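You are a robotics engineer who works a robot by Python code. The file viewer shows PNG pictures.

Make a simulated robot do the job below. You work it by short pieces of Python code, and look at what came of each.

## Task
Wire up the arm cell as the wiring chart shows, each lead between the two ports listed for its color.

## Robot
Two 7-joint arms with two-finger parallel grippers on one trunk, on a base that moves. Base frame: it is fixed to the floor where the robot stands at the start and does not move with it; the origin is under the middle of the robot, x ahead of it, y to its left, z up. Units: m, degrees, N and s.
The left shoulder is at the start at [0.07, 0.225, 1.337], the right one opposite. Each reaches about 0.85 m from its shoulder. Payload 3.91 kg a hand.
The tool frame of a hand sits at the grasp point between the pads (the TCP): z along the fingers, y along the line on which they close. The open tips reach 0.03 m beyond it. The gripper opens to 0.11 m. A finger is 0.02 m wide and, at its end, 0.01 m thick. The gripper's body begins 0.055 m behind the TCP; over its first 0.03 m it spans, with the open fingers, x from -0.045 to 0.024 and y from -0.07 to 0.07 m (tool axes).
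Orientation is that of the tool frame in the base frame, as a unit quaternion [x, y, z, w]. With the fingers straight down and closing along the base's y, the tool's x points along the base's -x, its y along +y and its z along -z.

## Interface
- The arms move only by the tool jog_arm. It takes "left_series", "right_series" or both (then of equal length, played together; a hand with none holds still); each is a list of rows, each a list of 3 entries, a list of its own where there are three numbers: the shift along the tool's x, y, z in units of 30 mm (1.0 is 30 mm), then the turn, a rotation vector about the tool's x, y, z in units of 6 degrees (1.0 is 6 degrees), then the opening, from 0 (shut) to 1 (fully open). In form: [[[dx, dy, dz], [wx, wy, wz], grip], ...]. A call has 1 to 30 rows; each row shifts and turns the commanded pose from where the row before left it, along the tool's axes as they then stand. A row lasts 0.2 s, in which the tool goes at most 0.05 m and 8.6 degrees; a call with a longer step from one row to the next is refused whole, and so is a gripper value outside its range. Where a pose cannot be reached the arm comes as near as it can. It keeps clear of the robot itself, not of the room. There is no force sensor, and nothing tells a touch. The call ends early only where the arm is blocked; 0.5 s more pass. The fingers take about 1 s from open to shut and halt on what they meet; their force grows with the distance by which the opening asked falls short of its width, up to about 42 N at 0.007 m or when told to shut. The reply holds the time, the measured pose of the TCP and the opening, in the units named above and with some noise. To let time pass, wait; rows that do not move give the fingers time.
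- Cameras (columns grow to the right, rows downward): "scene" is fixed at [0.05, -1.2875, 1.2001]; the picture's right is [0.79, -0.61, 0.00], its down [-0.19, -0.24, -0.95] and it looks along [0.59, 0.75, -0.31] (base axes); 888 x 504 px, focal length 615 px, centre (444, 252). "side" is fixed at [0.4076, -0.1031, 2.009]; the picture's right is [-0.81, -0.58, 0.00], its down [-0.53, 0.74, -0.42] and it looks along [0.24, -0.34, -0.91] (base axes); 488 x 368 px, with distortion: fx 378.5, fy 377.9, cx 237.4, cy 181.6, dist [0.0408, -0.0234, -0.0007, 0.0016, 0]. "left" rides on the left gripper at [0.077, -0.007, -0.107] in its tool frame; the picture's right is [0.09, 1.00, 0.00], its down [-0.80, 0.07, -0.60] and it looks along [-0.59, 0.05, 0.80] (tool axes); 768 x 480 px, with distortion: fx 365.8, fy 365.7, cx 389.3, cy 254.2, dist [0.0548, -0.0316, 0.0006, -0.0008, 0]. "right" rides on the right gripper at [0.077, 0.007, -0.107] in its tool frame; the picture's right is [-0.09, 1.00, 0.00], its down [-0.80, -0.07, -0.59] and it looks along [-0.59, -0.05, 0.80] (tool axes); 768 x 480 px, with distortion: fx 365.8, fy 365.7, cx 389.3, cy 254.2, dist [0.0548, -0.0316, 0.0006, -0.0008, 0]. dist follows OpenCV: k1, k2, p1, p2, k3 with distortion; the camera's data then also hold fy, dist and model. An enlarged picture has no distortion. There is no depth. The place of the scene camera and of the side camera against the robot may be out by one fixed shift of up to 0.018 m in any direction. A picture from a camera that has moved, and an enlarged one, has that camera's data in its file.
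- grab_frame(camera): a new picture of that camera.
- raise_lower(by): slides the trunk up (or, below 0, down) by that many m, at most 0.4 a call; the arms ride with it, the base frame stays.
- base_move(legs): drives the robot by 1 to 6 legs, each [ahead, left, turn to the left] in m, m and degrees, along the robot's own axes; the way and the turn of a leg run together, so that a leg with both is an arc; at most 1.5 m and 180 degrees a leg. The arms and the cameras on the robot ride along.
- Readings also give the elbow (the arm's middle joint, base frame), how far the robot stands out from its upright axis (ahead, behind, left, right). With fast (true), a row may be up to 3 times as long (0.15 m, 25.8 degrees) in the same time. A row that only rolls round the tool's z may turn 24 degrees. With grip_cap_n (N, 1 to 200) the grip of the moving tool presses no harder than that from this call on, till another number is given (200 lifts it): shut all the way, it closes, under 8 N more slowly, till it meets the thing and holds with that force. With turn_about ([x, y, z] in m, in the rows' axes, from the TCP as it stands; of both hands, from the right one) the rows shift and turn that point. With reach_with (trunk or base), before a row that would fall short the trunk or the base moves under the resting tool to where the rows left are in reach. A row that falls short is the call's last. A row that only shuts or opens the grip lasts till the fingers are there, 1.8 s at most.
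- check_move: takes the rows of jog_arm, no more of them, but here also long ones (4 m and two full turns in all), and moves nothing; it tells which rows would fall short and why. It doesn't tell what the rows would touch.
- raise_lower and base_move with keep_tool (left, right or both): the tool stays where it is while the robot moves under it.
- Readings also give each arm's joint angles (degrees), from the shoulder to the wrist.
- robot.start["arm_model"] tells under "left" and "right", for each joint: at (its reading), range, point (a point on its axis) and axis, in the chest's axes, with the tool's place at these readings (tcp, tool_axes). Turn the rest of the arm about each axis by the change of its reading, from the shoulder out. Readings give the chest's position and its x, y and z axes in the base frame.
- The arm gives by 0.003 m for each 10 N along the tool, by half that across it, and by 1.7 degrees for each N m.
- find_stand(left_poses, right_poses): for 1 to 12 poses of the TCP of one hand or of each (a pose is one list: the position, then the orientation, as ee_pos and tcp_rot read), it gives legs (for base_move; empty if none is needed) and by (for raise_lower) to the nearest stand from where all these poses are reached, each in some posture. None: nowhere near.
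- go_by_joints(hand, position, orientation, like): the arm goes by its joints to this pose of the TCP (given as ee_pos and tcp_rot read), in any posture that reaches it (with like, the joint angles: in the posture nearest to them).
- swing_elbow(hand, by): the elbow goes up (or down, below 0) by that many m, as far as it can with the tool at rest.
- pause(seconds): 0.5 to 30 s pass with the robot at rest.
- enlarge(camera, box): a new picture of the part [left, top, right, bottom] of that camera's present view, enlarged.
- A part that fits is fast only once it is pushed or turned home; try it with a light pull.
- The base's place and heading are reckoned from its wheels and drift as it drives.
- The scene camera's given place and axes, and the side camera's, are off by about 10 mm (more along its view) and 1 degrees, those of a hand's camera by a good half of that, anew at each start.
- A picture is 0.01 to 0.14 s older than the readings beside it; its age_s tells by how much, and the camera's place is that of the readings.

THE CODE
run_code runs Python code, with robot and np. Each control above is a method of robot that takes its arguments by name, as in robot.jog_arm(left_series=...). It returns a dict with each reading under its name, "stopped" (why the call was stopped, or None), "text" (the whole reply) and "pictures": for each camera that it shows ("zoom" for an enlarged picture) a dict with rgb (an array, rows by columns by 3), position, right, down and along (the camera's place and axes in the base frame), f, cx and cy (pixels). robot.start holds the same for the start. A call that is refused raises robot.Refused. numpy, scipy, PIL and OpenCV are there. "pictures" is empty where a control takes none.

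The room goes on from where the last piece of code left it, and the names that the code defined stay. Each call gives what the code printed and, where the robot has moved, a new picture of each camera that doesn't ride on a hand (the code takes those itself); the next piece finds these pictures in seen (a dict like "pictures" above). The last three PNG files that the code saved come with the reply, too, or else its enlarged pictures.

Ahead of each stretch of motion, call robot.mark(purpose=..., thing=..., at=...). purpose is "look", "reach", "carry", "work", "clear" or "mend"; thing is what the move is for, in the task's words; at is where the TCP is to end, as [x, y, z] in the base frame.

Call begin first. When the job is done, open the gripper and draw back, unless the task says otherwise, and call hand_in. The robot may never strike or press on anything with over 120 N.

Request:
begin()

```text
The code runs in /workdir/runs/start0.
clock: 0.0
left_ee_pos: [0.3724, -0.0506, 0.9834]
left_tcp_rot: [0.0, 1.0, 0.001, -0.001]
left_width: 0.1103
left_joint angles: [8.6, -4.8, -44.5, 104.8, 6.2, -114.3, 38.9]
left_elbow: [0.1268, 0.1852, 1.0437]
right_ee_pos: [0.346, -0.5079, 1.091]
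right_tcp_rot: [-0.001, 1.0, 0.001, -0.001]
right_width: 0.1101
right_joint angles: [11.0, 112.8, -26.1, 108.9, -69.2, 16.5, 104.7]
right_elbow: [0.0714, -0.5062, 1.4464]
trunk travel left (down, up): [-0.832, 0.108]
robot x, y, heading: [0.0011, 0.0017, 0.1]
stands out: [0.424, 0.265, 0.284, 0.578]
chest position: [0.0033, -0.0033, 1.3357]
chest axes: [[1.0, 0.0, -0.0026], [0.0, 1.0, 0.0025], [0.0026, -0.0025, 1.0]]
at 0 s; pictures: scene, side
```

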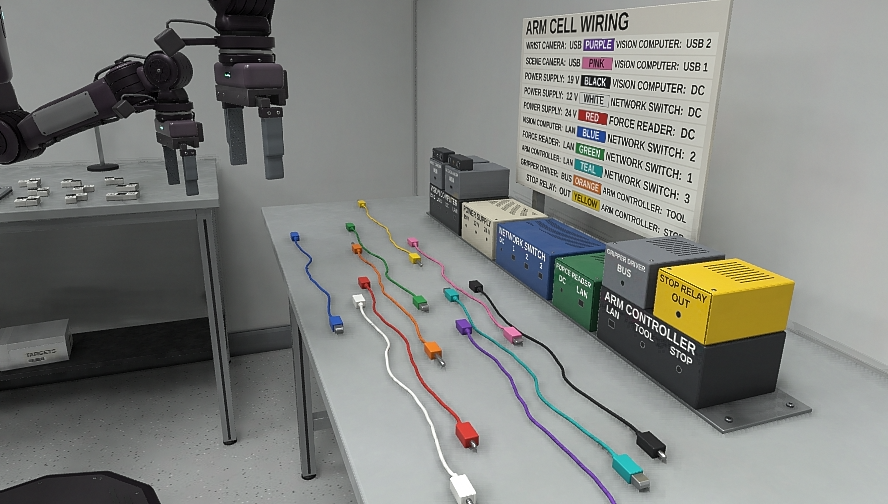

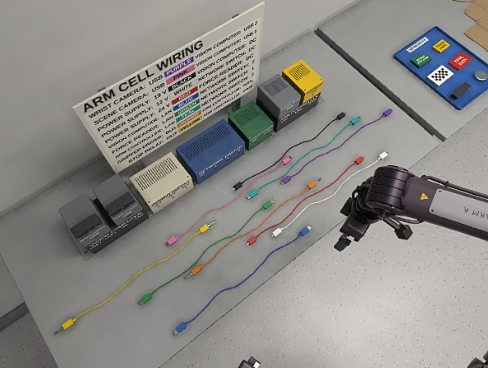

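```python
import numpy as np, cv2
from PIL import Image
print(robot.start.keys())
print(robot.start['arm_model'])
print(robot.start['text'])
def save(p,name):
    Image.fromarray(p['rgb']).save(name)
r=robot.enlarge(camera='scene',box=[500,0,760,250]); save(r['pictures']['zoom'],'chart.png')
print({k:v for k,v in r['pictures']['zoom'].items() if k!='rgb'}, r['pictures']['zoom']['rgb'].shape)
r=robot.enlarge(camera='scene',box=[410,135,610,305]); save(r['pictures']['zoom'],'b1.png')
r=robot.enlarge(camera='scene',box=[540,220,820,440]); save(r['pictures']['zoom'],'b2.png')
print(r['text'])
```

```text
dict_keys(['stopped', 'text', 'clock', 'left_ee_pos', 'left_tcp_rot', 'left_width', 'left_joint angles', 'left_elbow', 'right_ee_pos', 'right_tcp_rot', 'right_width', 'right_joint angles', 'right_elbow', 'trunk travel left (down, up)', 'robot x, y, heading', 'stands out', 'chest position', 'chest axes', 'pictures', 'arm_model'])
{'left': {'at': [8.56, -4.84, -44.46, 104.79, 6.25, -114.27, 38.92], 'range': [[-66.0, 170.0], [-23.0, 147.0], [-147.0, 147.0], [2.0, 144.0], [-84.0, 84.0], [-115.0, 115.0], [-172.0, 172.0]], 'point': [[0.0666, 0.1583, 0.0], [0.0666, 0.2283, -0.0002], [0.0801, 0.2205, -0.0888], [0.1258, 0.1883, -0.2923], [0.3132, -0.0028, -0.1925], [0.3663, -0.0456, -0.1613], [0.3665, -0.0458, -0.2163]], 'axis': [[0.0, -1.0, 0.0025], [0.9885, 0.0004, 0.1514], [-0.1508, 0.0867, 0.9847], [-0.7015, -0.7113, -0.0448], [-0.3236, 0.2619, 0.9092], [-0.6282, -0.778, 0.0005], [-0.0042, 0.004, 1.0]], 'slides': [False, False, False, False, False, False, False], 'tcp': [0.3671, -0.0464, -0.3513], 'tool_axes': [[-1.0, 0.0001, -0.0042], [0.0001, 1.0, -0.004], [0.0042, -0.004, -1.0]]}, 'right': {'at': [10.96, 112.77, -26.12, 108.94, -69.25, 16.5, 104.65], 'range': [[-66.0, 170.0],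 [-23.0, 147.0], [-147.0, 147.0], [2.0, 144.0], [-84.0, 84.0], [-115.0, 115.0], [-172.0, 172.0]], 'point': [[0.0666, -0.1517, 0.0007], [0.0666, -0.2217, 0.0009], [0.0599, -0.3046, 0.0353], [0.0634, -0.5014, 0.111], [0.3337, -0.4808, 0.0208], [0.3393, -0.5017, -0.051], [0.3395, -0.5019, -0.106]], 'axis': [[0.0, -1.0, 0.0025], [-0.9813, -0.0005, -0.1927], [-0.0746, -0.9211, 0.3821], [0.2726, 0.3497, 0.8963], [0.2408, -0.9267, 0.2884], [0.9676, 0.2523, 0.0026], [0.0037, -0.0038, -1.0]], 'slides': [False, False, False, False, False, False, False], 'tcp': [0.34, -0.5025, -0.241], 'tool_axes': [[-1.0, 0.0007, -0.0037], [0.0007, 1.0, -0.0038], [0.0037, -0.0038, -1.0]]}}
clock: 0.0
left_ee_pos: [0.3724, -0.0506, 0.9834]
left_tcp_rot: [0.0, 1.0, 0.001, -0.001]
left_width: 0.1103
left_joint angles: [8.6, -4.8, -44.5, 104.8, 6.2, -114.3, 38.9]
left_elbow: [0.1268, 0.1852, 1.0437]
right_ee_pos: [0.346, -0.5079, 1.091]
right_tcp_rot: [-0.001, 1.0, 0.001, -0.001]
right_width: 0.1101
right_joint angles: [11.0, 112.8, -26.1, 108.9, -69.2, 16.5, 104.7]
right_elbow: [0.0714, -0.5062, 1.4464]
trunk travel left (down, up): [-0.832, 0.108]
robot x, y, heading: [0.0011, 0.0017, 0.1]
stands out: [0.424, 0.265, 0.284, 0.578]
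chest position: [0.0033, -0.0033, 1.3357]
chest axes: [[1.0, 0.0, -0.0026], [0.0, 1.0, 0.0025], [0.0026, -0.0025, 1.0]]
{'position': array([ 0.05  , -1.2875,  1.2001]), 'right': array([ 0.7887, -0.6147,  0.    ]), 'down': array([-0.1878, -0.2409, -0.9522]), 'along': array([ 0.5854,  0.751 , -0.3054]), 'f': 1240.5, 'cx': 69.0, 'cy': 508.0, 'age_s': 0.03} (504, 888, 3)
2.29 times; it has an f, cx and cy of its own
at 0 s; pictures: chart.png, b1.png, b2.png
```

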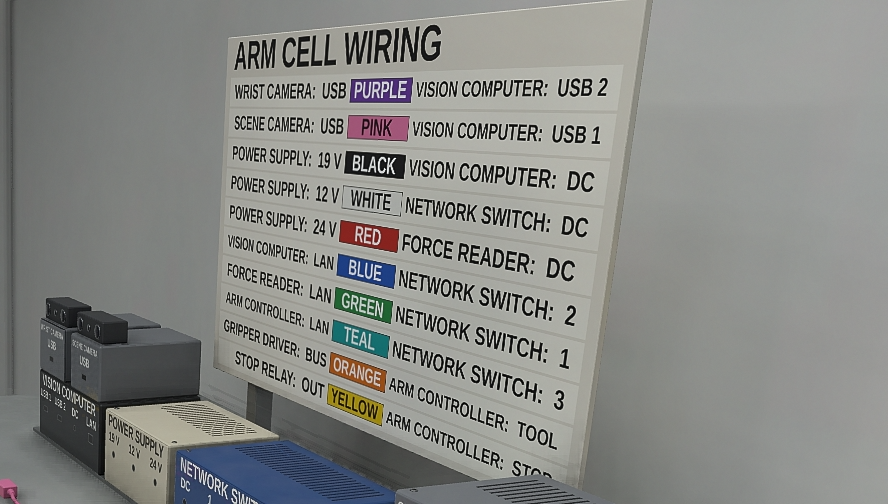

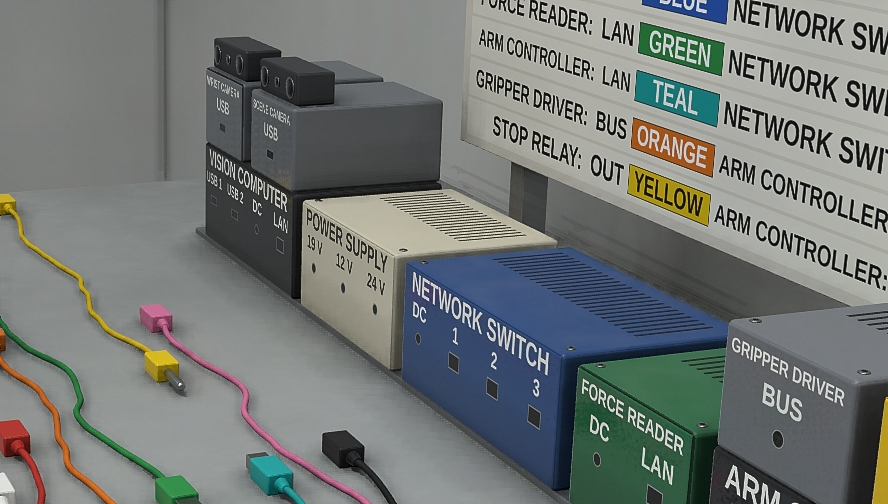

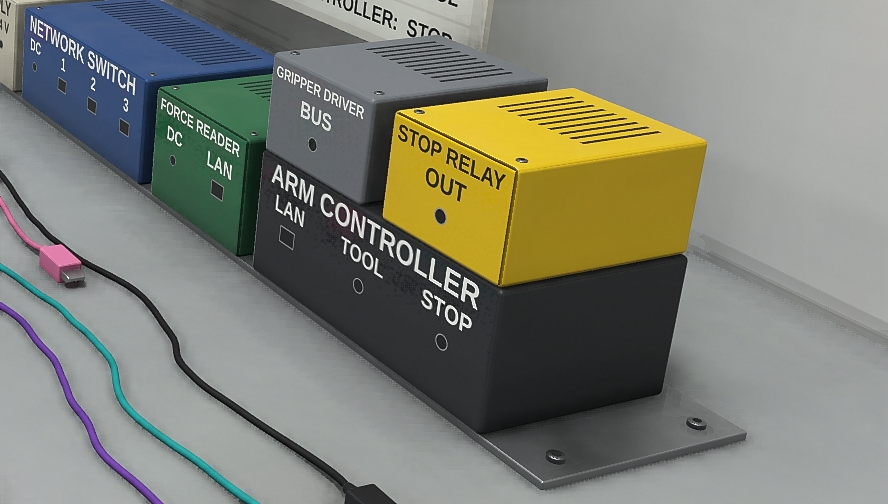

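```python
import pickle
PIC={}
def grab(cam,name=None):
    p=robot.grab_frame(camera=cam)['pictures'][cam]
    if name: PIC[name]=p; save(p,name+'.png')
    return p
def zoom(cam,box,name=None):
    p=robot.enlarge(camera=cam,box=box)['pictures']['zoom']
    if name: PIC[name]=p; save(p,name+'.png')
    return p
def meta(p): return {k:v for k,v in p.items() if k!='rgb'}
for c in ['scene','side']: PIC[c+'0']=robot.start['pictures'][c]; print(meta(PIC[c+'0']))
print(meta(grab('left','l0')));print(meta(grab('right','r0')))
p=zoom('side',[30,40,420,350],'side_z'); print(meta(p))
```

```text
{'position': array([ 0.05  , -1.2875,  1.2001]), 'right': array([ 0.7887, -0.6147,  0.    ]), 'down': array([-0.1878, -0.2409, -0.9522]), 'along': array([ 0.5854,  0.751 , -0.3054]), 'f': 615.3, 'cx': 444.0, 'cy': 252.0, 'age_s': 0.03}
{'position': array([ 0.4076, -0.1031,  2.009 ]), 'right': array([-0.815 , -0.5795,  0.    ]), 'down': array([-0.5258,  0.7396, -0.4201]), 'along': array([ 0.2434, -0.3424, -0.9075]), 'f': 378.5, 'cx': 237.4, 'cy': 181.6, 'fy': 377.9, 'dist': array([ 0.0408, -0.0234, -0.0007,  0.0016,  0.    ]), 'model': 'radial', 'age_s': 0.049}
{'position': array([ 0.2942, -0.0584,  1.0894]), 'right': array([-0.0883,  0.9961,  0.0029]), 'down': array([0.802 , 0.0694, 0.5934]), 'along': array([ 0.5908,  0.0547, -0.8049]), 'f': 365.8, 'cx': 389.3, 'cy': 254.2, 'fy': 365.7, 'dist': array([ 0.0548, -0.0316,  0.0006, -0.0008,  0.    ]), 'model': 'radial', 'age_s': 0.043}
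{'position': array([ 0.2676, -0.5008,  1.197 ]), 'right': array([ 8.910e-02,  9.961e-01, -1.000e-04]), 'down': array([ 0.8027, -0.0717,  0.592 ]), 'along': array([ 0.5897, -0.0528, -0.8059]), 'f': 365.8, 'cx': 389.3, 'cy': 254.2, 'fy': 365.7, 'dist': array([ 0.0548, -0.0316,  0.0006, -0.0008,  0.    ]), 'model': 'radial', 'age_s': 0.043}
{'position': array([ 0.4076, -0.1031,  2.009 ]), 'right': array([-0.815 , -0.5795,  0.    ]), 'down': array([-0.5258,  0.7396, -0.4201]), 'along': array([ 0.2434, -0.3424, -0.9075]), 'f': 456.8, 'cx': 259.1, 'cy': 170.0, 'age_s': 0.049}
at 0 s; pictures: l0.png, r0.png, side_z.png
```

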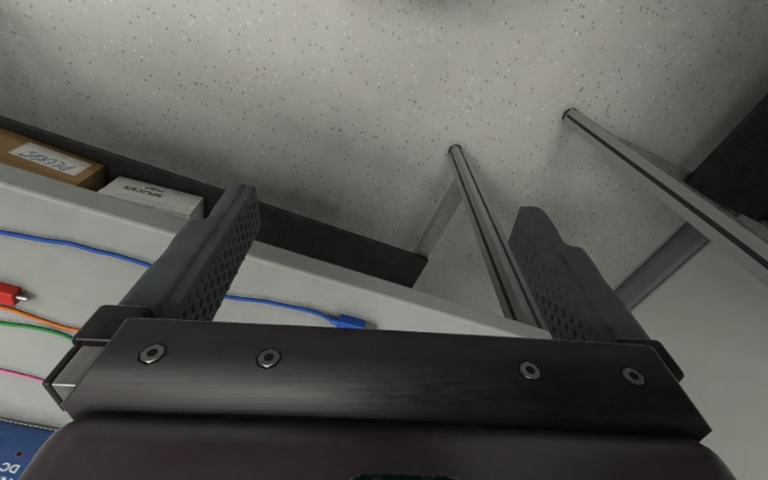

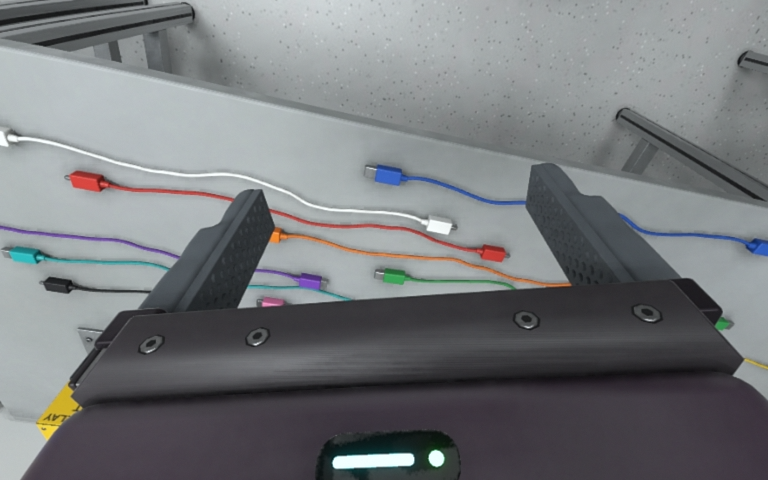

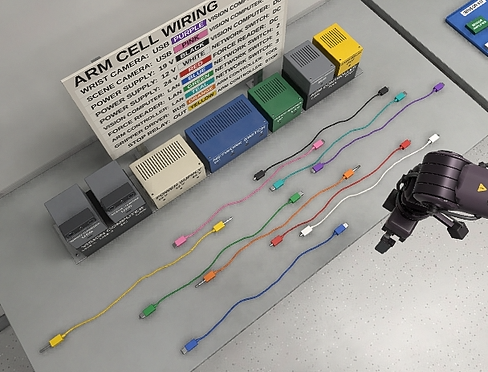

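```python
p=zoom('scene',[400,380,700,504],'s_near')
p=zoom('scene',[280,185,540,345],'s_far')
p=zoom('right',[330,130,530,300],'r_z')
```

```text
at 0 s; pictures: s_near.png, s_far.png, r_z.png
```

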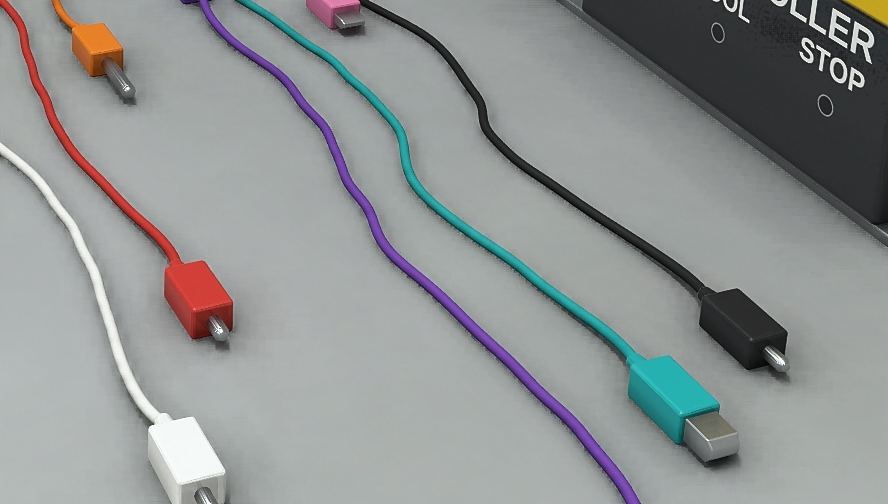

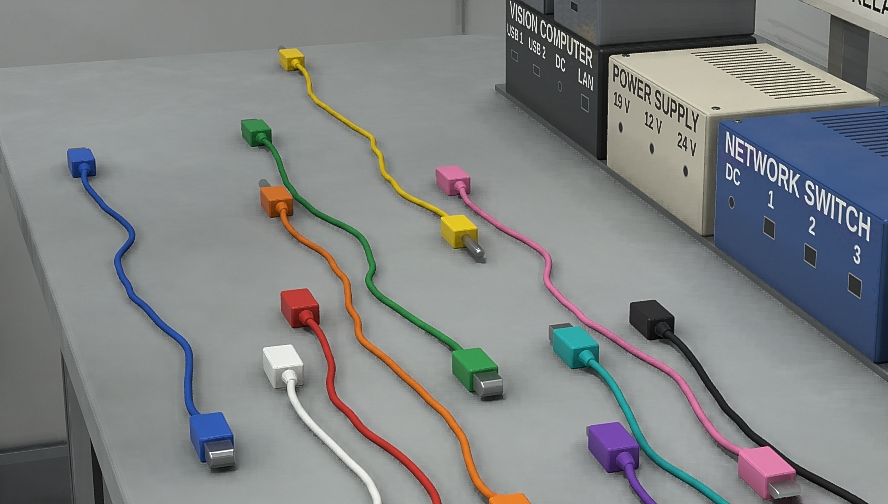

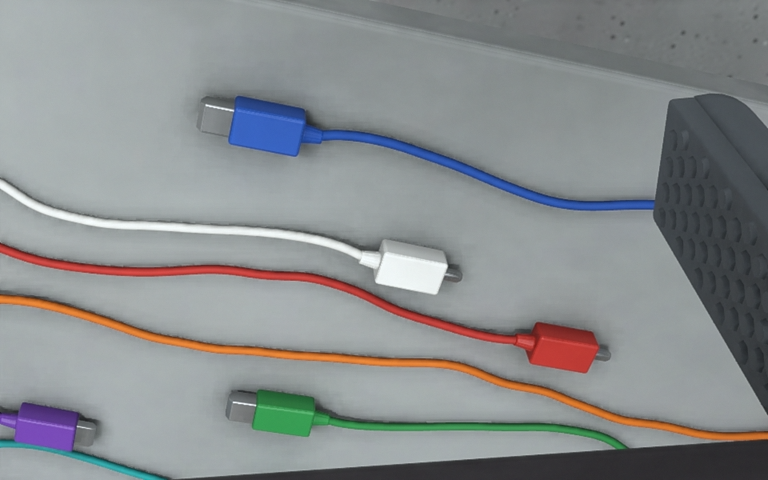

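```python
from scipy.spatial.transform import Rotation as Rot
from scipy.optimize import least_squares
np.set_printoptions(precision=4,suppress=True,linewidth=160)
def camR(p): 
    M=np.array([p['right'],p['down'],p['along']]).T
    U,_,Vt=np.linalg.svd(M); return U@Vt
def Kof(p): return np.array([[p['f'],0,p['cx']],[0,p.get('fy',p['f']),p['cy']],[0,0,1.]])
def ray(p,uv):
    d=p.get('dist',None)
    n=cv2.undistortPoints(np.array(uv,float).reshape(-1,1,2),Kof(p),None if d is None else np.array(d,float)).reshape(2)
    v=camR(p)@np.array([n[0],n[1],1]); return np.array(p['position']),v/np.linalg.norm(v)
def proj(p,X):
    X=np.atleast_2d(np.array(X,float)); Xc=(X-p['position'])@camR(p)
    d=p.get('dist',None)
    uv,_=cv2.projectPoints(Xc,np.zeros(3),np.zeros(3),Kof(p),None if d is None else np.array(d,float))
    return uv.reshape(-1,2)
def tri(obs):
    A=np.zeros((3,3));b=np.zeros(3);rs=[]
    for p,uv in obs:
        o,v=ray(p,uv);P=np.eye(3)-np.outer(v,v);A+=P;b+=P@o;rs.append((o,P))
    X=np.linalg.solve(A,b); return X,[round(float(np.linalg.norm(P@(X-o))),4) for o,P in rs]
def onz(p,uv,z):
    o,v=ray(p,uv); return o+v*(z-o[2])/v[2]
S=PIC['s_far'];D=PIC['side_z'];Rz=PIC['r_z']
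for n,a,b,c in [('blue',(212,432),(340,229),(267,126)),('white',(283,366),(307,231),(410,266)),('red',(300,307),(277,240),(563,347)),('green',(475,368),(295,198),(284,413)),('purple',(613,445),(317,168),(46,427))]:
    print(n,tri([(S,a),(D,b)]),tri([(S,a),(Rz,c)]),tri([(D,b),(Rz,c)]))
zoom('side',[40,130,220,270],'d1');zoom('side',[170,50,350,190],'d2');zoom('side',[40,200,260,350],'d3')
```

```text
blue (array([ 0.4421, -0.5319,  0.8237]), [0.0043, 0.0043]) (array([ 0.441 , -0.518 ,  0.8159]), [0.0034, 0.0034]) (array([ 0.44  , -0.5243,  0.8261]), [0.01, 0.01])
white (array([ 0.5123, -0.4765,  0.8213]), [0.0038, 0.0038]) (array([ 0.5128, -0.462 ,  0.8132]), [0.0035, 0.0035]) (array([ 0.5096, -0.4694,  0.8236]), [0.0096, 0.0096])
red (array([ 0.5636, -0.4086,  0.8219]), [0.0043, 0.0043]) (array([ 0.5642, -0.3921,  0.8126]), [0.0043, 0.0043]) (array([ 0.5601, -0.4017,  0.8231]), [0.0108, 0.0108])
green (array([ 0.5909, -0.5369,  0.8205]), [0.0046, 0.0046]) (array([ 0.5921, -0.5234,  0.8115]), [0.0035, 0.0035]) (array([ 0.5911, -0.5311,  0.816 ]), [0.0102, 0.0102])
purple (array([ 0.59  , -0.6503,  0.8191]), [0.0055, 0.0055]) (array([ 0.5897, -0.6401,  0.8113]), [0.0025, 0.0025]) (array([ 0.5949, -0.65  ,  0.8064]), [0.0088, 0.0088])
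at 0 s; pictures: d1.png, d2.png, d3.png
```

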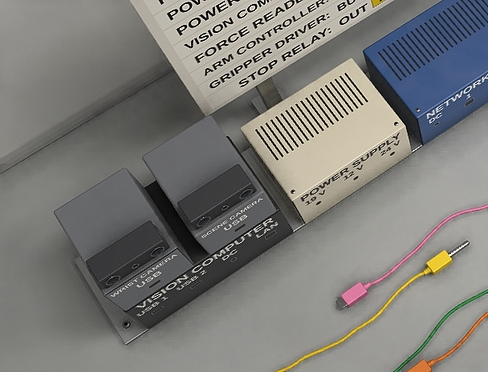

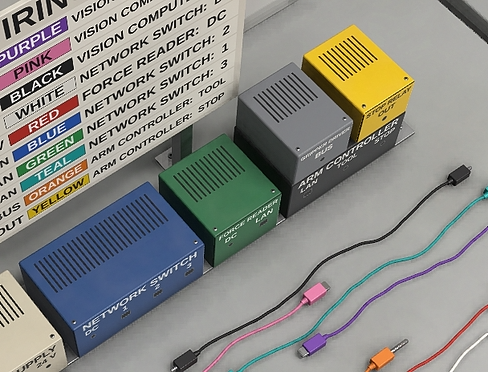

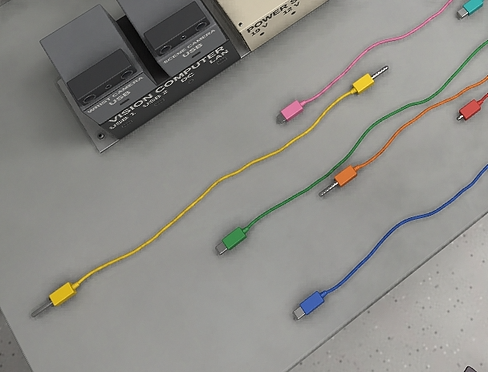

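```python
b1=zoom('scene',[410,135,610,305],'b1'); b2=zoom('scene',[540,220,820,440],'b2')
d1,d2=PIC['d1'],PIC['d2']
prs={'19V':((b1,(313,268)),(d1,(318,204))),'12V':((b1,(343,288)),(d1,(356,179))),'24V':((b1,(375,309)),(d1,(392,154))),
'swDC':((b1,(418,339)),(d2,(93,336))),'sw1':((b1,(454,363)),(d2,(125,313))),'sw2':((b1,(492,389)),(d2,(157,292))),'sw3':((b1,(534,417)),(d2,(188,271))),
'frDC':((b2,(172,160)),(d2,(231,244))),'frLAN':((b2,(217,190)),(d2,(263,222))),'bus':((b2,(312,145)),(d2,(326,157))),'out':((b2,(440,216)),(d2,(387,119))),
'yelFR':((b2,(517,168)),(d2,(415,103))),'yelBR':((b2,(707,140)),(d2,(358,25))),'psFL':((b1,(303,200)),(d1,(291,198))),'psFR':((b1,(398,256)),(d1,(406,122))),
'wrist':((b1,(222,128)),(d1,(153,286))),'scene':((b1,(270,154)),(d1,(238,228)))}
for k,v in prs.items(): print(k,tri(v))
def ortho(p,z,x0,x1,y0,y1,res=0.001):
    xs=np.arange(x1,x0,-res);ys=np.arange(y1,y0,-res)
    G=np.stack(np.meshgrid(xs,ys,indexing='ij'),-1).reshape(-1,2)
    uv=proj(p,np.c_[G,np.full(len(G),z)]).reshape(len(xs),len(ys),2).astype(np.float32)-0.5
    return cv2.remap(p['rgb'],uv[...,0],uv[...,1],cv2.INTER_CUBIC)
im=ortho(PIC['side0'],0.82,0.25,1.05,-1.2,0.3).copy()
for x in np.arange(0.3,1.05,0.1): r=int((1.05-x)*1000); cv2.line(im,(0,r),(1500,r),(255,255,255),1); cv2.putText(im,'%.1f'%x,(2,r-2),0,0.5,(255,0,0),1)
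for y in np.arange(-1.1,0.3,0.1): c=int((0.3-y)*1000); cv2.line(im,(c,0),(c,800),(255,255,255),1); cv2.putText(im,'%.1f'%y,(c,12),0,0.5,(255,0,0),1)
Image.fromarray(im).save('ortho.png')
```

```text
19V (array([ 0.8718, -0.3144,  0.8532]), [0.0035, 0.0035])
12V (array([ 0.855, -0.367,  0.853]), [0.0035, 0.0035])
24V (array([ 0.8393, -0.4189,  0.8532]), [0.0042, 0.0042])
swDC (array([ 0.8186, -0.4844,  0.853 ]), [0.0052, 0.0052])
sw1 (array([ 0.8043, -0.5333,  0.8531]), [0.0062, 0.0062])
sw2 (array([ 0.7887, -0.5815,  0.8529]), [0.0064, 0.0064])
sw3 (array([ 0.7738, -0.6297,  0.8529]), [0.0068, 0.0068])
frDC (array([ 0.7511, -0.6957,  0.8533]), [0.0067, 0.0067])
frLAN (array([ 0.7354, -0.7486,  0.8527]), [0.007, 0.007])
bus (array([ 0.7037, -0.8399,  0.9191]), [0.0079, 0.0079])
out (array([ 0.6716, -0.9403,  0.9177]), [0.0068, 0.0068])
yelFR (array([ 0.6565, -0.9725,  0.9501]), [0.0066, 0.0066])
yelBR (array([ 0.7729, -1.0188,  0.9591]), [0.0071, 0.0071])
psFL (array([ 0.8825, -0.2921,  0.8987]), [0.0054, 0.0054])
psFR (array([ 0.8336, -0.4487,  0.898 ]), [0.006, 0.006])
wrist (array([ 0.9337, -0.1217,  0.918 ]), [0.0018, 0.0018])
scene (array([ 0.9011, -0.227 ,  0.9187]), [0.0032, 0.0032])
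at 0 s; pictures: b1.png, b2.png, ortho.png
```

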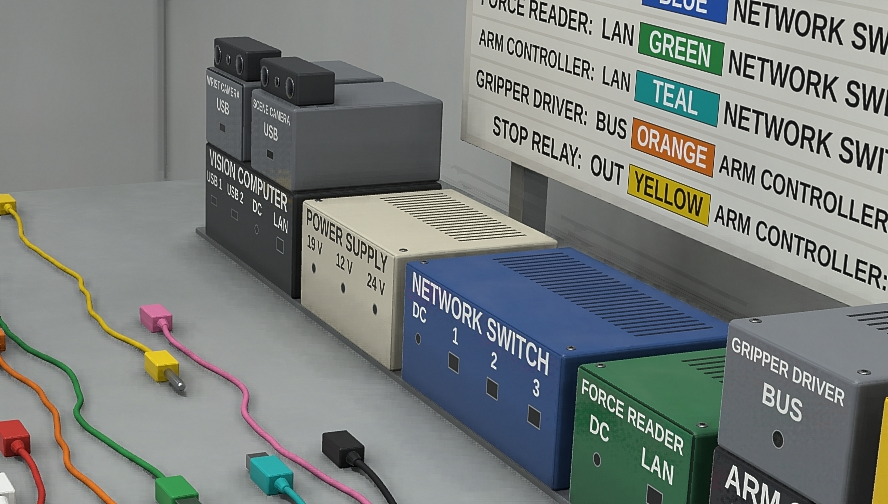

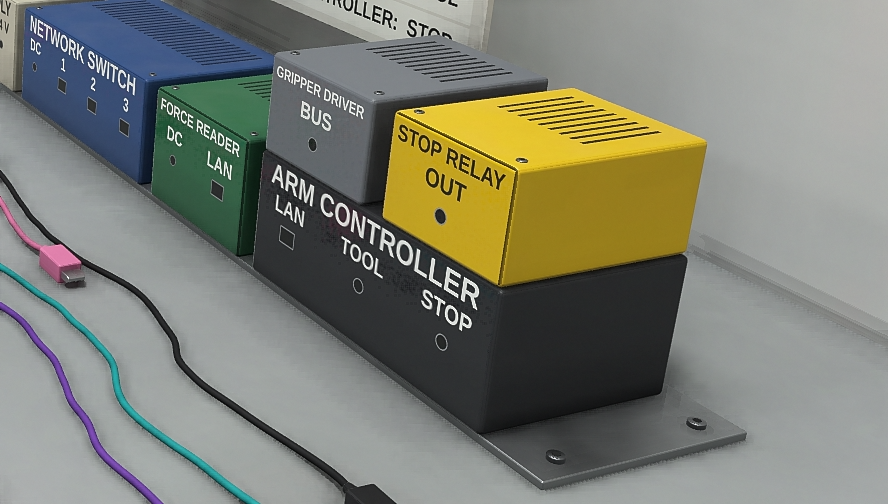

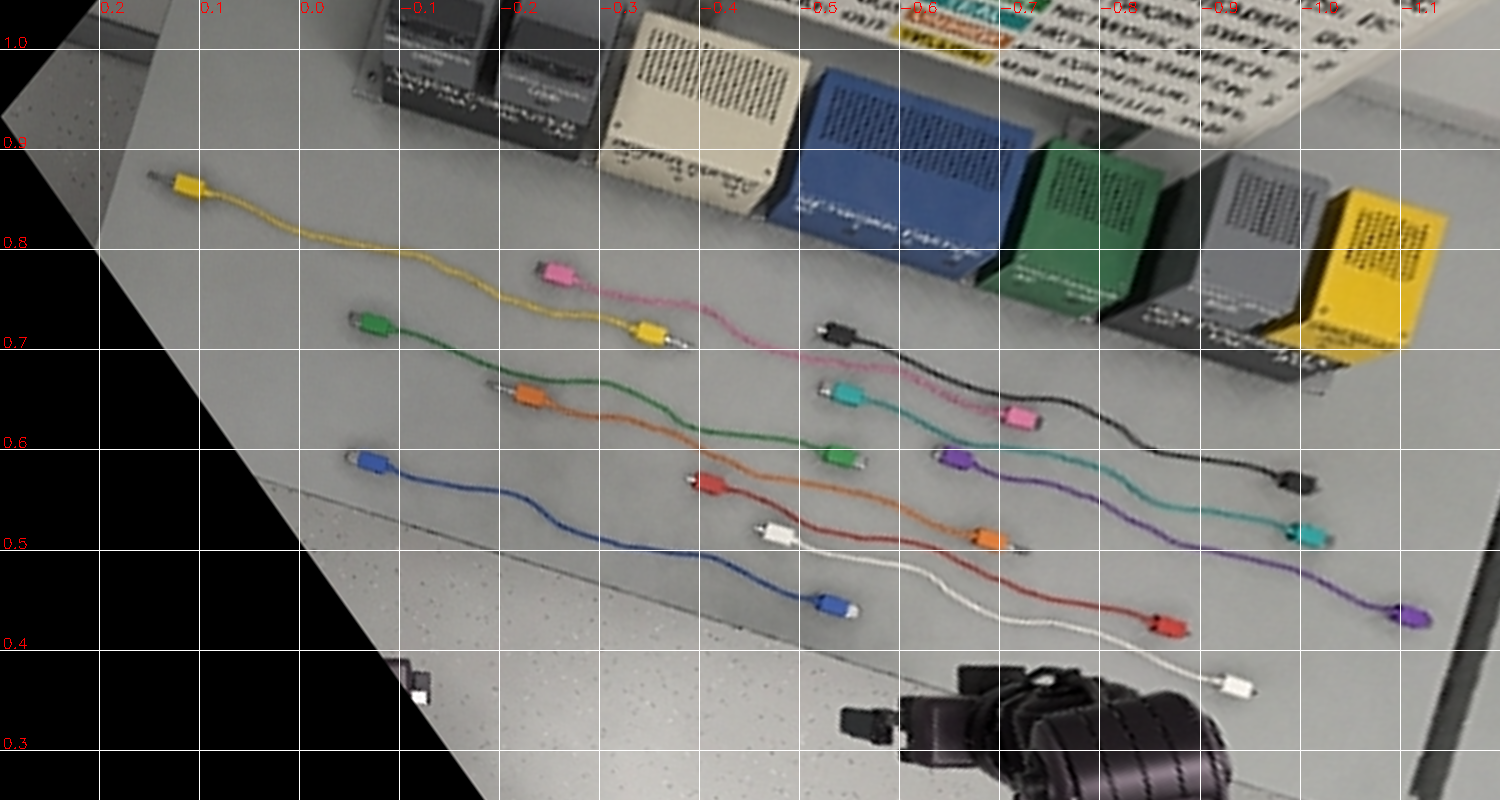

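```python
import time
AM=robot.start['arm_model']
def rv(w): return Rot.from_rotvec(w).as_matrix()
def rodr(a,t):
    K=np.array([[0,-a[2],a[1]],[a[2],0,-a[0]],[-a[1],a[0],0]]); return np.eye(3)+np.sin(t)*K+(1-np.cos(t))*K@K
ARM={}
for h in ['left','right']:
    m=AM[h]; ax=np.array(m['axis']); ax/=np.linalg.norm(ax,axis=1)[:,None]
    U,_,Vt=np.linalg.svd(np.array(m['tool_axes']).T)
    ARM[h]=dict(at=np.array(m['at']),pt=np.array(m['point']),ax=ax,tcp=np.array(m['tcp']),R=U@Vt,rng=np.array(m['range']))
def fk(h,q,full=False):
    m=ARM[h];R=np.eye(3);t=np.zeros(3);P=[];A=[]
    for i in range(7):
        P.append(R@m['pt'][i]+t);A.append(R@m['ax'][i])
        Ri=rodr(m['ax'][i],np.radians(q[i]-m['at'][i])); t=t+R@(m['pt'][i]-Ri@m['pt'][i]); R=R@Ri
    p=R@m['tcp']+t; Rt=R@m['R']
    return (p,Rt,np.array(P),np.array(A)) if full else (p,Rt)
def ik(h,p,R,q0,it=80,center=0.15):
    q=np.array(q0,float);rng=ARM[h]['rng'];mid=rng.mean(1);hw=(rng[:,1]-rng[:,0])/2
    for k in range(it):
        pp,RR,P,A=fk(h,q,True)
        e=np.r_[p-pp,0.3*Rot.from_matrix(R@RR.T).as_rotvec()]
        J=np.vstack([np.cross(A,pp-P).T,0.3*A.T])
        Ji=J.T@np.linalg.inv(J@J.T+1e-4*np.eye(6))
        g=-((q-mid)/hw)**5/np.radians(hw)*center*(1 if k<it-15 else 0)*3
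        dq=Ji@e+(np.eye(7)-Ji@J)@g
        dq*=min(1,0.3/(np.abs(dq).max()+1e-9))
        q=np.clip(q+np.degrees(dq),rng[:,0],rng[:,1])
    pp,RR=fk(h,q)
    return q,np.linalg.norm(pp-p)+0.3*np.linalg.norm(Rot.from_matrix(R@RR.T).as_rotvec()),np.min(np.minimum(q-rng[:,0],rng[:,1]-q))
def toolR(yaw,a,flip=False):
    # yaw: heading (deg) in which the plug tip points; a: lean of the fingers from vertical towards the tip
    a=np.radians(a);z=np.array([np.sin(a),0,-np.cos(a)]);x=np.array([-np.cos(a),0,-np.sin(a)])
    if flip:x=-x
    return rv([0,0,np.radians(yaw)])@np.array([x,np.cross(z,x),z]).T
rs=np.random.RandomState(0)
def best(h,p,R,n=4):
    out=[]
    for q0 in [[30,30,-20,80,0,-60,0],[30,60,-30,80,-30,-30,60],[30,60,-30,80,30,-30,-60],[30,60,-30,80,-30,30,0]][:n]:
        out.append(ik(h,p,R,q0))
    ok=[o for o in out if o[1]<0.002]
    return max(ok,key=lambda o:o[2]) if ok else min(out,key=lambda o:o[1])
for zc in [1.33,1.2]:
  for ub in [0.2]:
    print('chest',zc,'ub',ub)
    for name,u,v,z,yaw in [('pick far',0.84,0.23,0.843,90),('pick near',0.58,0.23,0.843,90),('ins',0.9,0.2,0.875,0),('ins',0.9,0.0,0.875,0),('ins',0.9,-0.1,0.875,0),('insU',0.9,0.0,0.94,0)]:
        for flip,a in [(False,30),(True,45)]:
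            q,e,m=best('left',np.array([u-ub,v,z-zc]),toolR(yaw,a,flip))
            print(name,v,flip,q.round(0),round(e,4),round(m), fk('left',q,True)[2][3].round(2))
for px in [(100,472),(150,486),(160,503),(0,478)]:
    print([onz(PIC['scene0'],px,z).round(3) for z in (0.2,0.3,0.4)])
```

```text
chest 1.33 ub 0.2
pick far 0.23 False [ 59.  -7. -37.   4.  -0. -71. 113.] 0.0038 2 [ 0.33  0.18 -0.14]
pick far 0.23 True [ 57. -10. -53.   2.  -0. -77. -59.] 0.0295 0 [ 0.32  0.16 -0.15]
pick near 0.23 False [   8.   31.  -50.   99.   23. -104.  113.] 0.0 11 [ 0.12  0.37 -0.26]
pick near 0.23 True [  14.   28.  -54.   92.   -7. -112.  -38.] 0.0 3 [ 0.14  0.35 -0.26]
ins 0.2 False [ 46.  18. -42.  47. -33. -42.  63.] 0.0 41 [ 0.29  0.31 -0.19]
ins 0.2 True [ 54.  29. -81.  59. -16. -30. -90.] 0.0 52 [ 0.29  0.36 -0.16]
ins 0.0 False [ 53. -11. -44.  24. -12. -47.  53.] 0.0 12 [ 0.31  0.16 -0.17]
ins 0.0 True [ 55.  -0. -81.  38. -14. -39. -90.] 0.0 23 [ 0.32  0.21 -0.17]
ins -0.1 False [ 51. -18. -42.  20.   1. -50.  45.] 0.0733 5 [ 0.3   0.12 -0.16]
ins -0.1 True [  52.  -17.  -68.   19.    0.  -40. -111.] 0.0504 6 [ 0.29  0.12 -0.17]
insU 0.0 False [ 56.  -3. -50.  39. -31. -55.  74.] 0.0 20 [ 0.32  0.2  -0.16]
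insU 0.0 True [ 60.   6. -79.  52. -24. -47. -83.] 0.0 29 [ 0.33  0.24 -0.15]
chest 1.2 ub 0.2
pick far 0.23 False [  51.    4.  -43.   44.   40. -101.   74.] 0.0 14 [ 0.31  0.24 -0.18]
pick far 0.23 True [  58.    3.  -41.   34.  -39. -102.  -33.] 0.0 13 [ 0.33  0.23 -0.15]
pick near 0.23 False [   7.   30.  -35.  118.    6. -115.  117.] 0.0685 0 [ 0.11  0.37 -0.26]
pick near 0.23 True [ 107.   -4. -146.  105.  -76.   12.   95.] 0.0 1 [0.36 0.2  0.07]
ins 0.2 False [ 44.  15. -19.  64. -49. -65.  62.] 0.0 35 [ 0.28  0.3  -0.2 ]
ins 0.2 True [ 54.  36. -60.  76. -36. -43. -91.] 0.0 48 [ 0.28  0.39 -0.14]
ins 0.0 False [ 58.  -2. -44.  47. -42. -62.  79.] 0.0 21 [ 0.33  0.21 -0.15]
ins 0.0 True [ 64.   9. -74.  60. -35. -52. -78.] 0.0 32 [ 0.34  0.26 -0.13]
ins -0.1 False [ 63. -20. -41.  25. -16. -62.  58.] 0.0 3 [ 0.32  0.11 -0.11]
ins -0.1 True [ 63. -10. -69.  41. -23. -55. -92.] 0.0 13 [ 0.33  0.16 -0.13]
insU 0.0 False [ 60.  -3. -34.  51. -49. -72.  80.] 0.0 20 [ 0.33  0.2  -0.14]
insU 0.0 True [ 70.  10. -71.  64. -49. -53. -69.] 0.0 33 [ 0.35  0.26 -0.09]
[array([0.17 , 0.274, 0.2  ]), array([0.158, 0.118, 0.3  ]), array([ 0.146, -0.038,  0.4  ])]
[array([0.255, 0.14 , 0.2  ]), array([ 0.235, -0.002,  0.3  ]), array([ 0.214, -0.145,  0.4  ])]
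[array([0.259, 0.062, 0.2  ]), array([ 0.238, -0.073,  0.3  ]), array([ 0.217, -0.208,  0.4  ])]
[array([-0.03 ,  0.401,  0.2  ]), array([-0.022,  0.232,  0.3  ]), array([-0.014,  0.063,  0.4  ])]
at 0 s; pictures: none, as the robot has not moved
```

```python
zoom('scene',[130,20,330,205],'fing')
zoom('scene',[0,300,400,504],'legs')
zoom('scene',[590,440,680,500],'teal_z')
for i in range(4):
    r=robot.pause(seconds=0.5); print(r['left_ee_pos'],r['left_tcp_rot'],r['right_ee_pos'],r['right_tcp_rot'],r['left_width'],r['robot x, y, heading'],r['chest position'])
```

```text
[0.3727, -0.051, 0.9836] [0.0, 1.0, 0.001, -0.001] [0.346, -0.5078, 1.0909] [-0.001, 1.0, 0.001, -0.001] 0.1103 [0.0011, 0.0017, 0.1] [0.0034, -0.0034, 1.3357]
[0.3727, -0.051, 0.9837] [0.0, 1.0, 0.001, -0.001] [0.3459, -0.5078, 1.0909] [-0.001, 1.0, 0.001, -0.001] 0.1103 [0.0011, 0.0017, 0.1] [0.0033, -0.0033, 1.3357]
[0.3727, -0.051, 0.9837] [0.0, 1.0, 0.001, -0.001] [0.3459, -0.5078, 1.0909] [-0.001, 1.0, 0.001, -0.001] 0.1103 [0.0011, 0.0017, 0.1] [0.0033, -0.0033, 1.3357]
[0.3727, -0.051, 0.9837] [0.0, 1.0, 0.001, -0.001] [0.3459, -0.5078, 1.0909] [-0.001, 1.0, 0.001, -0.001] 0.1103 [0.0011, 0.0017, 0.1] [0.0033, -0.0033, 1.3357]
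at 2 s; pictures: scene, side, fing.png, legs.png, teal_z.png
```

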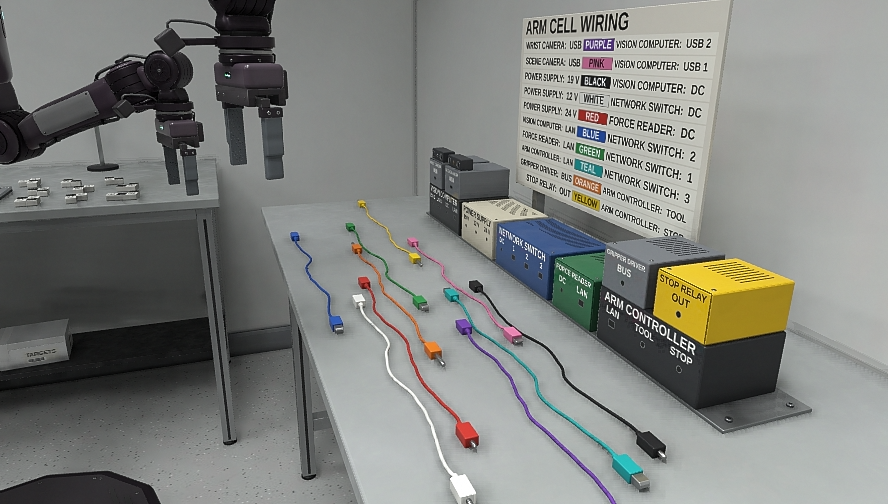

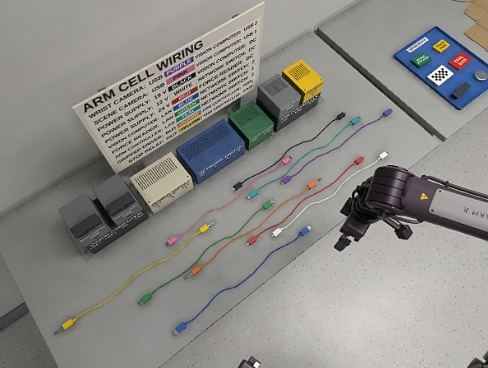

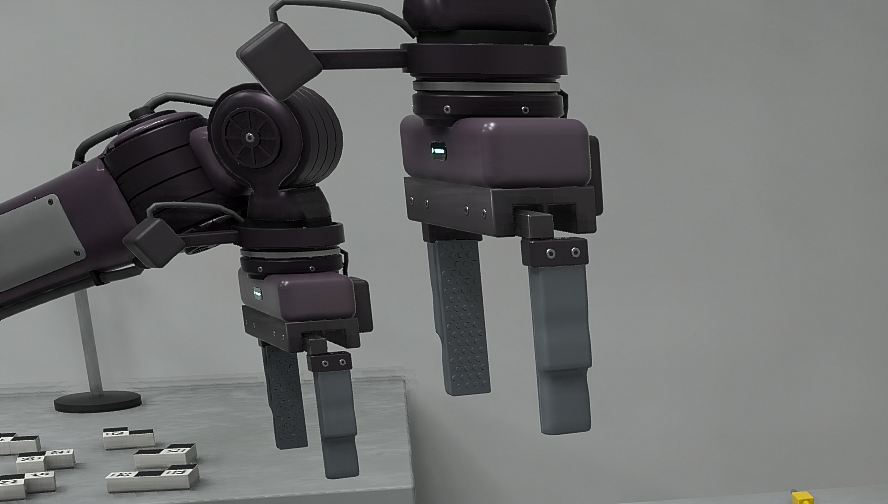

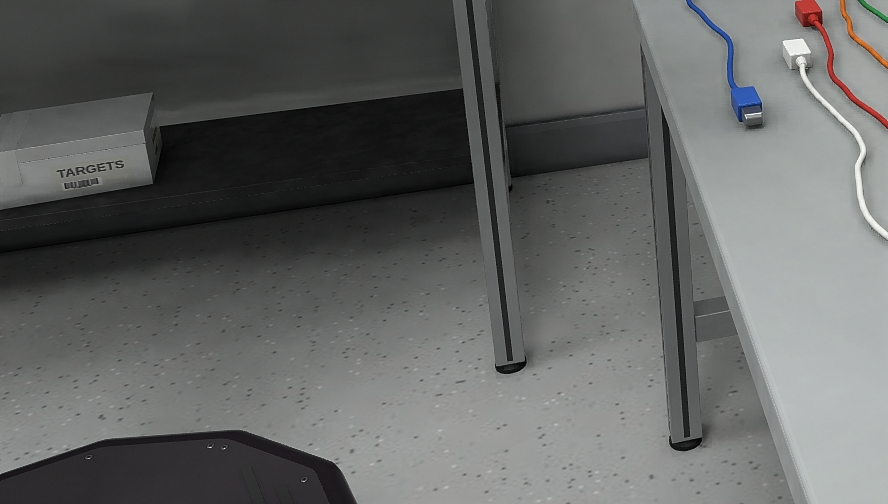

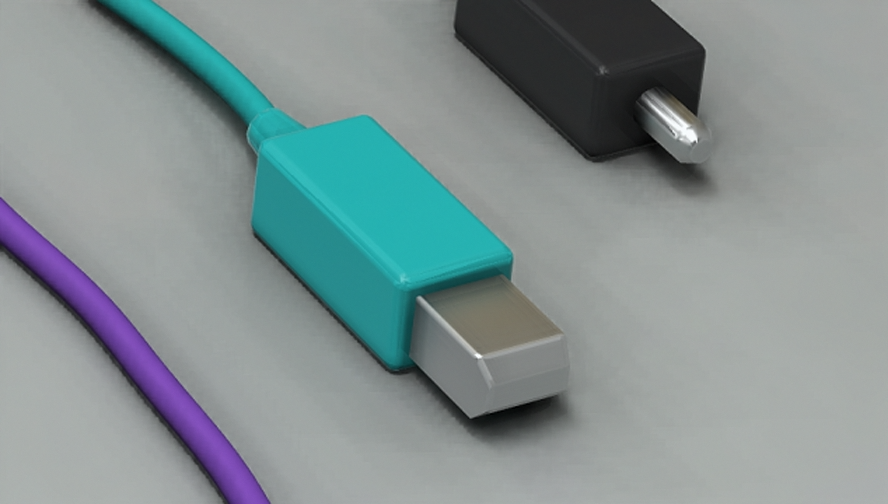

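```python
LIB=r'''
def corrected(p,dl,st=None):
    q=dict(p);R=camR(p);pos=np.array(p['position'])+R@dl[:3];R=R@rv(dl[3:])
    if st is not None:
        c=np.array([st[3],st[4],0]);Rz_=rv([0,0,st[2]]);pos=Rz_@(pos-c)+c+np.array([st[0],st[1],0]);R=Rz_@R
    q['position']=pos;q['right'],q['down'],q['along']=R.T;return q
'''
exec(LIB)
for k,c in [('scene0','scene'),('s_far','scene'),('s_near','scene'),('b1','scene'),('b2','scene'),('side0','side'),('side_z','side'),('d1','side'),('d2','side'),('d3','side'),('r0','right'),('r_z','right'),('l0','left')]: PIC[k]['cam']=c
obs={k:[(v[0][0],v[0][1]),(v[1][0],v[1][1])] for k,v in prs.items() if k not in('yelBR','yelFR','psFL','psFR')}
S,D,Rz,r0,l0,sn,s0,d3=[PIC[k] for k in['s_far','side_z','r_z','r0','l0','s_near','scene0','d3']]
b1['cam']='scene';b2['cam']='scene'
obs.update({'blueR':[(S,(212,432)),(D,(340,229)),(Rz,(267,126))],'whiteL':[(S,(283,366)),(D,(307,231)),(Rz,(410,266))],'redL':[(S,(300,307)),(D,(277,240)),(Rz,(563,347))],
'greenR':[(S,(475,368)),(D,(295,198)),(Rz,(284,413))],'purpleL':[(S,(613,445)),(D,(317,168)),(Rz,(46,427))],
'blueL':[(S,(81,162)),(d3,(313,302)),(l0,(351,323)),(r0,(762,248))],'redR':[(sn,(198,298)),(D,(405,144)),(r0,(86,181))],
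'tealR':[(sn,(673,398)),(D,(400,97)),(r0,(25,255))],'blackR':[(sn,(743,328)),(D,(383,91)),(r0,(58,285))],
'pinkL':[(S,(453,181)),(d3,(292,110))],'pinkR':[(S,(766,471)),(d2,(315,292))],'yellowL':[(S,(291,60)),(d3,(62,293))],'yellowR':[(S,(459,231)),(d3,(363,83))],
'greenL':[(S,(256,133)),(d3,(234,238))],'orangeL':[(S,(277,201)),(d3,(345,175))],'orangeR':[(sn,(97,49)),(d2,(382,359))],'blackL':[(S,(651,319)),(d2,(186,360))],'tealL':[(S,(575,347)),(D,(278,184))],
'whiteR':[(s0,(462,490)),(D,(434,138))]})
names=list(obs);cams=['scene','side','left','right'];X0=np.array([tri(obs[n])[0] for n in names])
plugs=[i for i,n in enumerate(names) if n[-1] in 'LR' and n[0].islower() and n not in('frLAN',)]
def res(x):
    dl={c:x[6*i:6*i+6] for i,c in enumerate(cams)};X=x[25:].reshape(-1,3);r=[]
    for n,Xi in zip(names,X):
        for p,uv in obs[n]: r+=list((proj(corrected(p,dl[p['cam']]),Xi)[0]-uv)/1.5)
    for c in cams:
        s=1 if c in('scene','side') else 0.4
        r+=list(dl[c][:3]/(0.01*s))+list(dl[c][3:]/(0.012*s))
    r+=list((X[plugs,2]-x[24])/0.0005)
    return np.array(r)
sol=least_squares(res,np.r_[np.zeros(24),0.817,X0.ravel()],loss='soft_l1',x_scale=0.01)
CAL={c:sol.x[6*i:6*i+6] for i,c in enumerate(cams)};print(CAL,sol.x[24],np.abs(sol.fun).max())
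LM=dict(zip(names,sol.x[25:].reshape(-1,3)))
Pp=np.array([LM[k] for k in prs if k in LM]);dv=np.linalg.svd(Pp[:,:2]-Pp[:,:2].mean(0))[2][0];dv*=np.sign(dv[1]);PHI=np.degrees(np.arctan2(-dv[0],dv[1]));print(PHI)
def uvz(X): return rv([0,0,-np.radians(PHI)])@np.array(X)
def xyz(U): return rv([0,0,np.radians(PHI)])@np.array(U)
for n in names: print(n,uvz(LM[n]))
sc=corrected(s0,CAL['scene'])
print('legs',uvz(onz(sc,(308,477),0)),uvz(onz(sc,(229,443),0)),'edge',uvz(onz(sc,(263,208),0.81)),uvz(onz(sc,(357,500),0.81)))
```

```text
{'scene': array([ 0.0005, -0.0025,  0.0042, -0.0005, -0.0044, -0.015 ]), 'side': array([-0.001 ,  0.0038,  0.0068, -0.0075,  0.0022, -0.0007]), 'left': array([ 0.0033, -0.0025,  0.0007,  0.0013,  0.0015, -0.0001]), 'right': array([-0.0047,  0.0034, -0.0015, -0.0028, -0.0045,  0.0021])} 0.8190236616767905 1.2503179063685168
-17.46208106452314
19V [ 0.9169 -0.0347  0.8539]
12V [ 0.9171 -0.0896  0.8539]
24V [ 0.9178 -0.1434  0.8541]
swDC [ 0.9178 -0.2115  0.8537]
sw1 [ 0.9186 -0.2619  0.8537]
sw2 [ 0.9185 -0.3123  0.8535]
sw3 [ 0.9189 -0.3624  0.8535]
frDC [ 0.9177 -0.432   0.8541]
frLAN [ 0.9189 -0.4868  0.8536]
bus [ 0.9157 -0.5826  0.9196]
out [ 0.9166 -0.6881  0.9191]
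wrist [0.9168 0.166  0.9184]
scene [0.9175 0.0568 0.9191]
blueR [ 0.5768 -0.3675  0.8193]
whiteL [ 0.6271 -0.2939  0.8189]
redL [ 0.6543 -0.2133  0.8189]
greenR [ 0.7194 -0.3289  0.819 ]
purpleL [ 0.752  -0.4394  0.8191]
blueL [0.5748 0.1093 0.8191]
redR [ 0.655  -0.6923  0.819 ]
tealR [ 0.7823 -0.795   0.819 ]
blackR [ 0.8292 -0.7703  0.8189]
pinkL [ 0.8067 -0.0096  0.819 ]
pinkR [ 0.8078 -0.4876  0.8192]
yellowL [0.7806 0.3663 0.819 ]
yellowR [ 0.7784 -0.1137  0.819 ]
greenL [0.7052 0.1495 0.819 ]
orangeL [ 0.6844 -0.0176  0.819 ]
orangeR [ 0.6839 -0.4966  0.8189]
blackL [ 0.8327 -0.2931  0.8192]
tealL [ 0.7788 -0.3175  0.819 ]
whiteR [ 0.6179 -0.772   0.819 ]
legs [0.5956 0.3678 0.    ] [0.38   0.6192 0.    ] edge [0.5318 0.4337 0.81  ] [ 0.5259 -0.7426  0.81  ]
at 2 s; pictures: none, as the robot has not moved
```

```python
for zc in [1.335,1.28,1.23]:
  for ub in [0.25]:
    print('chest',zc,'ub',ub)
    for name,u,v,z,yaw in [('pick far',0.84,0.23,0.843,90),('pick .7',0.7,0.23,0.843,90),('hover.7',0.7,0.2,0.91,90),('hover far',0.82,0.2,0.91,90),('pick near',0.58,0.23,0.843,90),('carry',0.72,0.15,1.03,0),('ins',0.9,0.2,0.875,0),('ins',0.9,0.0,0.875,0),('ins',0.9,-0.03,0.875,0),('insU',0.9,0.0,0.94,0)]:
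        q,e,m=best('left',np.array([u-ub,v,z-zc]),toolR(yaw,30),n=2)
        print(name,v,q.round(0),round(e,4),round(m), fk('left',q,True)[2][3].round(2))
```

```text
chest 1.335 ub 0.25
pick far 0.23 [ 38.   4. -39.  43.  22. -87.  96.] 0.0 27 [ 0.26  0.24 -0.23]
pick .7 0.23 [  16.   23.  -47.   85.   24. -101.  105.] 0.0 14 [ 0.16  0.33 -0.27]
hover.7 0.2 [  19.   23.  -46.   94.   15. -112.  113.] 0.0 3 [ 0.17  0.33 -0.26]
hover far 0.2 [  36.   10.  -44.   63.   20. -103.   99.] 0.0 12 [ 0.25  0.27 -0.23]
pick near 0.23 [   4.   36.  -54.  105.   26. -104.  117.] 0.0 11 [ 0.1   0.39 -0.25]
carry 0.15 [ -1.  14. -22. 124.  12. -91.  14.] 0.0 20 [ 0.08  0.29 -0.29]
ins 0.2 [ 36.  24. -41.  64. -34. -47.  68.] 0.0 47 [ 0.24  0.34 -0.22]
ins 0.0 [ 47.   1. -57.  48. -25. -53.  76.] 0.0 24 [ 0.29  0.22 -0.2 ]
ins -0.03 [ 48.  -4. -58.  42. -23. -53.  76.] 0.0 19 [ 0.3   0.19 -0.19]
insU 0.0 [ 48.   4. -51.  58. -36. -62.  82.] 0.0 27 [ 0.3   0.23 -0.19]
chest 1.28 ub 0.25
pick far 0.23 [ 39.   7. -44.  52.  39. -97.  80.] 0.0 18 [ 0.27  0.25 -0.22]
pick .7 0.23 [  16.   25.  -42.   94.   15. -109.  110.] 0.0 6 [ 0.16  0.34 -0.26]
hover.7 0.2 [  19.   22.  -40.  101.    8. -115.  114.] 0.0436 0 [ 0.18  0.33 -0.26]
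hover far 0.2 [  37.   12.  -41.   72.   14. -111.  102.] 0.0 4 [ 0.26  0.28 -0.23]
pick near 0.23 [   2.   37.  -47.  115.   16. -112.  121.] 0.0 3 [ 0.09  0.4  -0.25]
carry 0.15 [   6.   14.  -23.  128.   15. -101.   12.] 0.0 14 [ 0.12  0.29 -0.29]
ins 0.2 [ 36.  25. -33.  71. -44. -54.  72.] 0.0 40 [ 0.24  0.34 -0.21]
ins 0.0 [ 48.   4. -52.  57. -34. -61.  81.] 0.0 27 [ 0.3   0.23 -0.19]
ins -0.03 [ 50.  -1. -54.  52. -33. -60.  82.] 0.0 22 [ 0.3   0.21 -0.18]
insU 0.0 [ 48.   3. -42.  64. -44. -70.  82.] 0.0 26 [ 0.3   0.23 -0.19]
chest 1.23 ub 0.25
pick far 0.23 [  38.   12.  -39.   65.   15. -105.   99.] 0.0 10 [ 0.26  0.28 -0.22]
pick .7 0.23 [  16.   25.  -38.  101.    9. -115.  111.] 0.0089 0 [ 0.16  0.34 -0.26]
hover.7 0.2 [  21.   21.  -37.  106.    5. -115.  113.] 0.1086 0 [ 0.19  0.32 -0.26]
hover far 0.2 [  39.   13.  -38.   77.    9. -115.  104.] 0.019 0 [ 0.26  0.28 -0.22]
pick near 0.23 [  -0.   36.  -40.  122.    9. -115.  122.] 0.0329 0 [ 0.08  0.39 -0.25]
carry 0.15 [  14.   14.  -23.  130.   16. -110.   11.] 0.0 5 [ 0.16  0.29 -0.28]
ins 0.2 [ 26.   8.  -8.  81. -27. -74.  34.] 0.0 31 [ 0.21  0.27 -0.26]
ins 0.0 [ 48.   3. -45.  62. -42. -68.  83.] 0.0 26 [ 0.3   0.23 -0.19]
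ins -0.03 [ 50.  -0. -48.  58. -40. -67.  84.] 0.0 23 [ 0.31  0.21 -0.18]
insU 0.0 [ 46.  -1. -32.  68. -47. -79.  78.] 0.0 22 [ 0.3   0.21 -0.19]
at 2 s; pictures: none, as the robot has not moved
```

```python
from scipy.spatial.transform import Slerp
ST={'r':r,'stand':0}
def upd(r):
    ST['r']=r
    if r.get('stopped'): print('STOPPED:',r['stopped'])
    return r
def pose(h,r=None):
    r=r or ST['r'];return np.array(r[h+'_ee_pos']),Rot.from_quat(r[h+'_tcp_rot']).as_matrix()
def basepose(r=None):
    return np.array((r or ST['r'])['robot x, y, heading'])
def leg_to(x,y,hd):
    b=basepose();th=np.radians(hd-b[2]);d=rv([0,0,-np.radians(b[2])])[:2,:2]@(np.array([x,y])-b[:2])
    V=np.eye(2) if abs(th)<1e-6 else np.array([[np.sin(th),-(1-np.cos(th))],[1-np.cos(th),np.sin(th)]])/th
    a=np.linalg.solve(V,d);return [float(a[0]),float(a[1]),float(np.degrees(th))]
tgt=xyz([0.26,-0.249,0]);leg=leg_to(tgt[0],tgt[1],PHI);print(leg)
robot.mark(purpose='reach',thing='pink lead',at=list(map(float,LM['pinkR'])))
r=upd(robot.base_move(legs=[leg]));print(r['text']);print(tgt)
ST['stand']=1
for h in ['left','right']:
    p=grab(h,h[0]+'1');p['cam']=h;p['stand']=1
```

```text
[0.2189658441222503, -0.2887483316618464, -17.56208106452314]
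clock: 5.0
left_ee_pos: [0.5124, -0.4827, 0.9816]
left_tcp_rot: [0.158, 0.987, 0.001, 0.0]
left_width: 0.1103
left_joint angles: [8.6, -4.9, -44.4, 104.8, 6.2, -114.4, 38.9]
left_elbow: [0.3545, -0.1818, 1.0459]
right_ee_pos: [0.3453, -0.9089, 1.0898]
right_tcp_rot: [0.157, 0.988, 0.002, -0.002]
right_width: 0.1101
right_joint angles: [11.0, 112.8, -26.1, 109.0, -69.3, 16.6, 104.7]
right_elbow: [0.0829, -0.8174, 1.446]
trunk travel left (down, up): [-0.832, 0.108]
robot x, y, heading: [0.1772, -0.3182, -18.1]
stands out: [0.425, 0.265, 0.283, 0.578]
chest position: [0.1771, -0.323, 1.3365]
chest axes: [[0.9506, -0.3104, -0.0028], [0.3104, 0.9506, 0.0029], [0.0018, -0.0037, 1.0]]
[ 0.1733 -0.3155  0.    ]
at 5 s; pictures: scene, side, l1.png, r1.png
```

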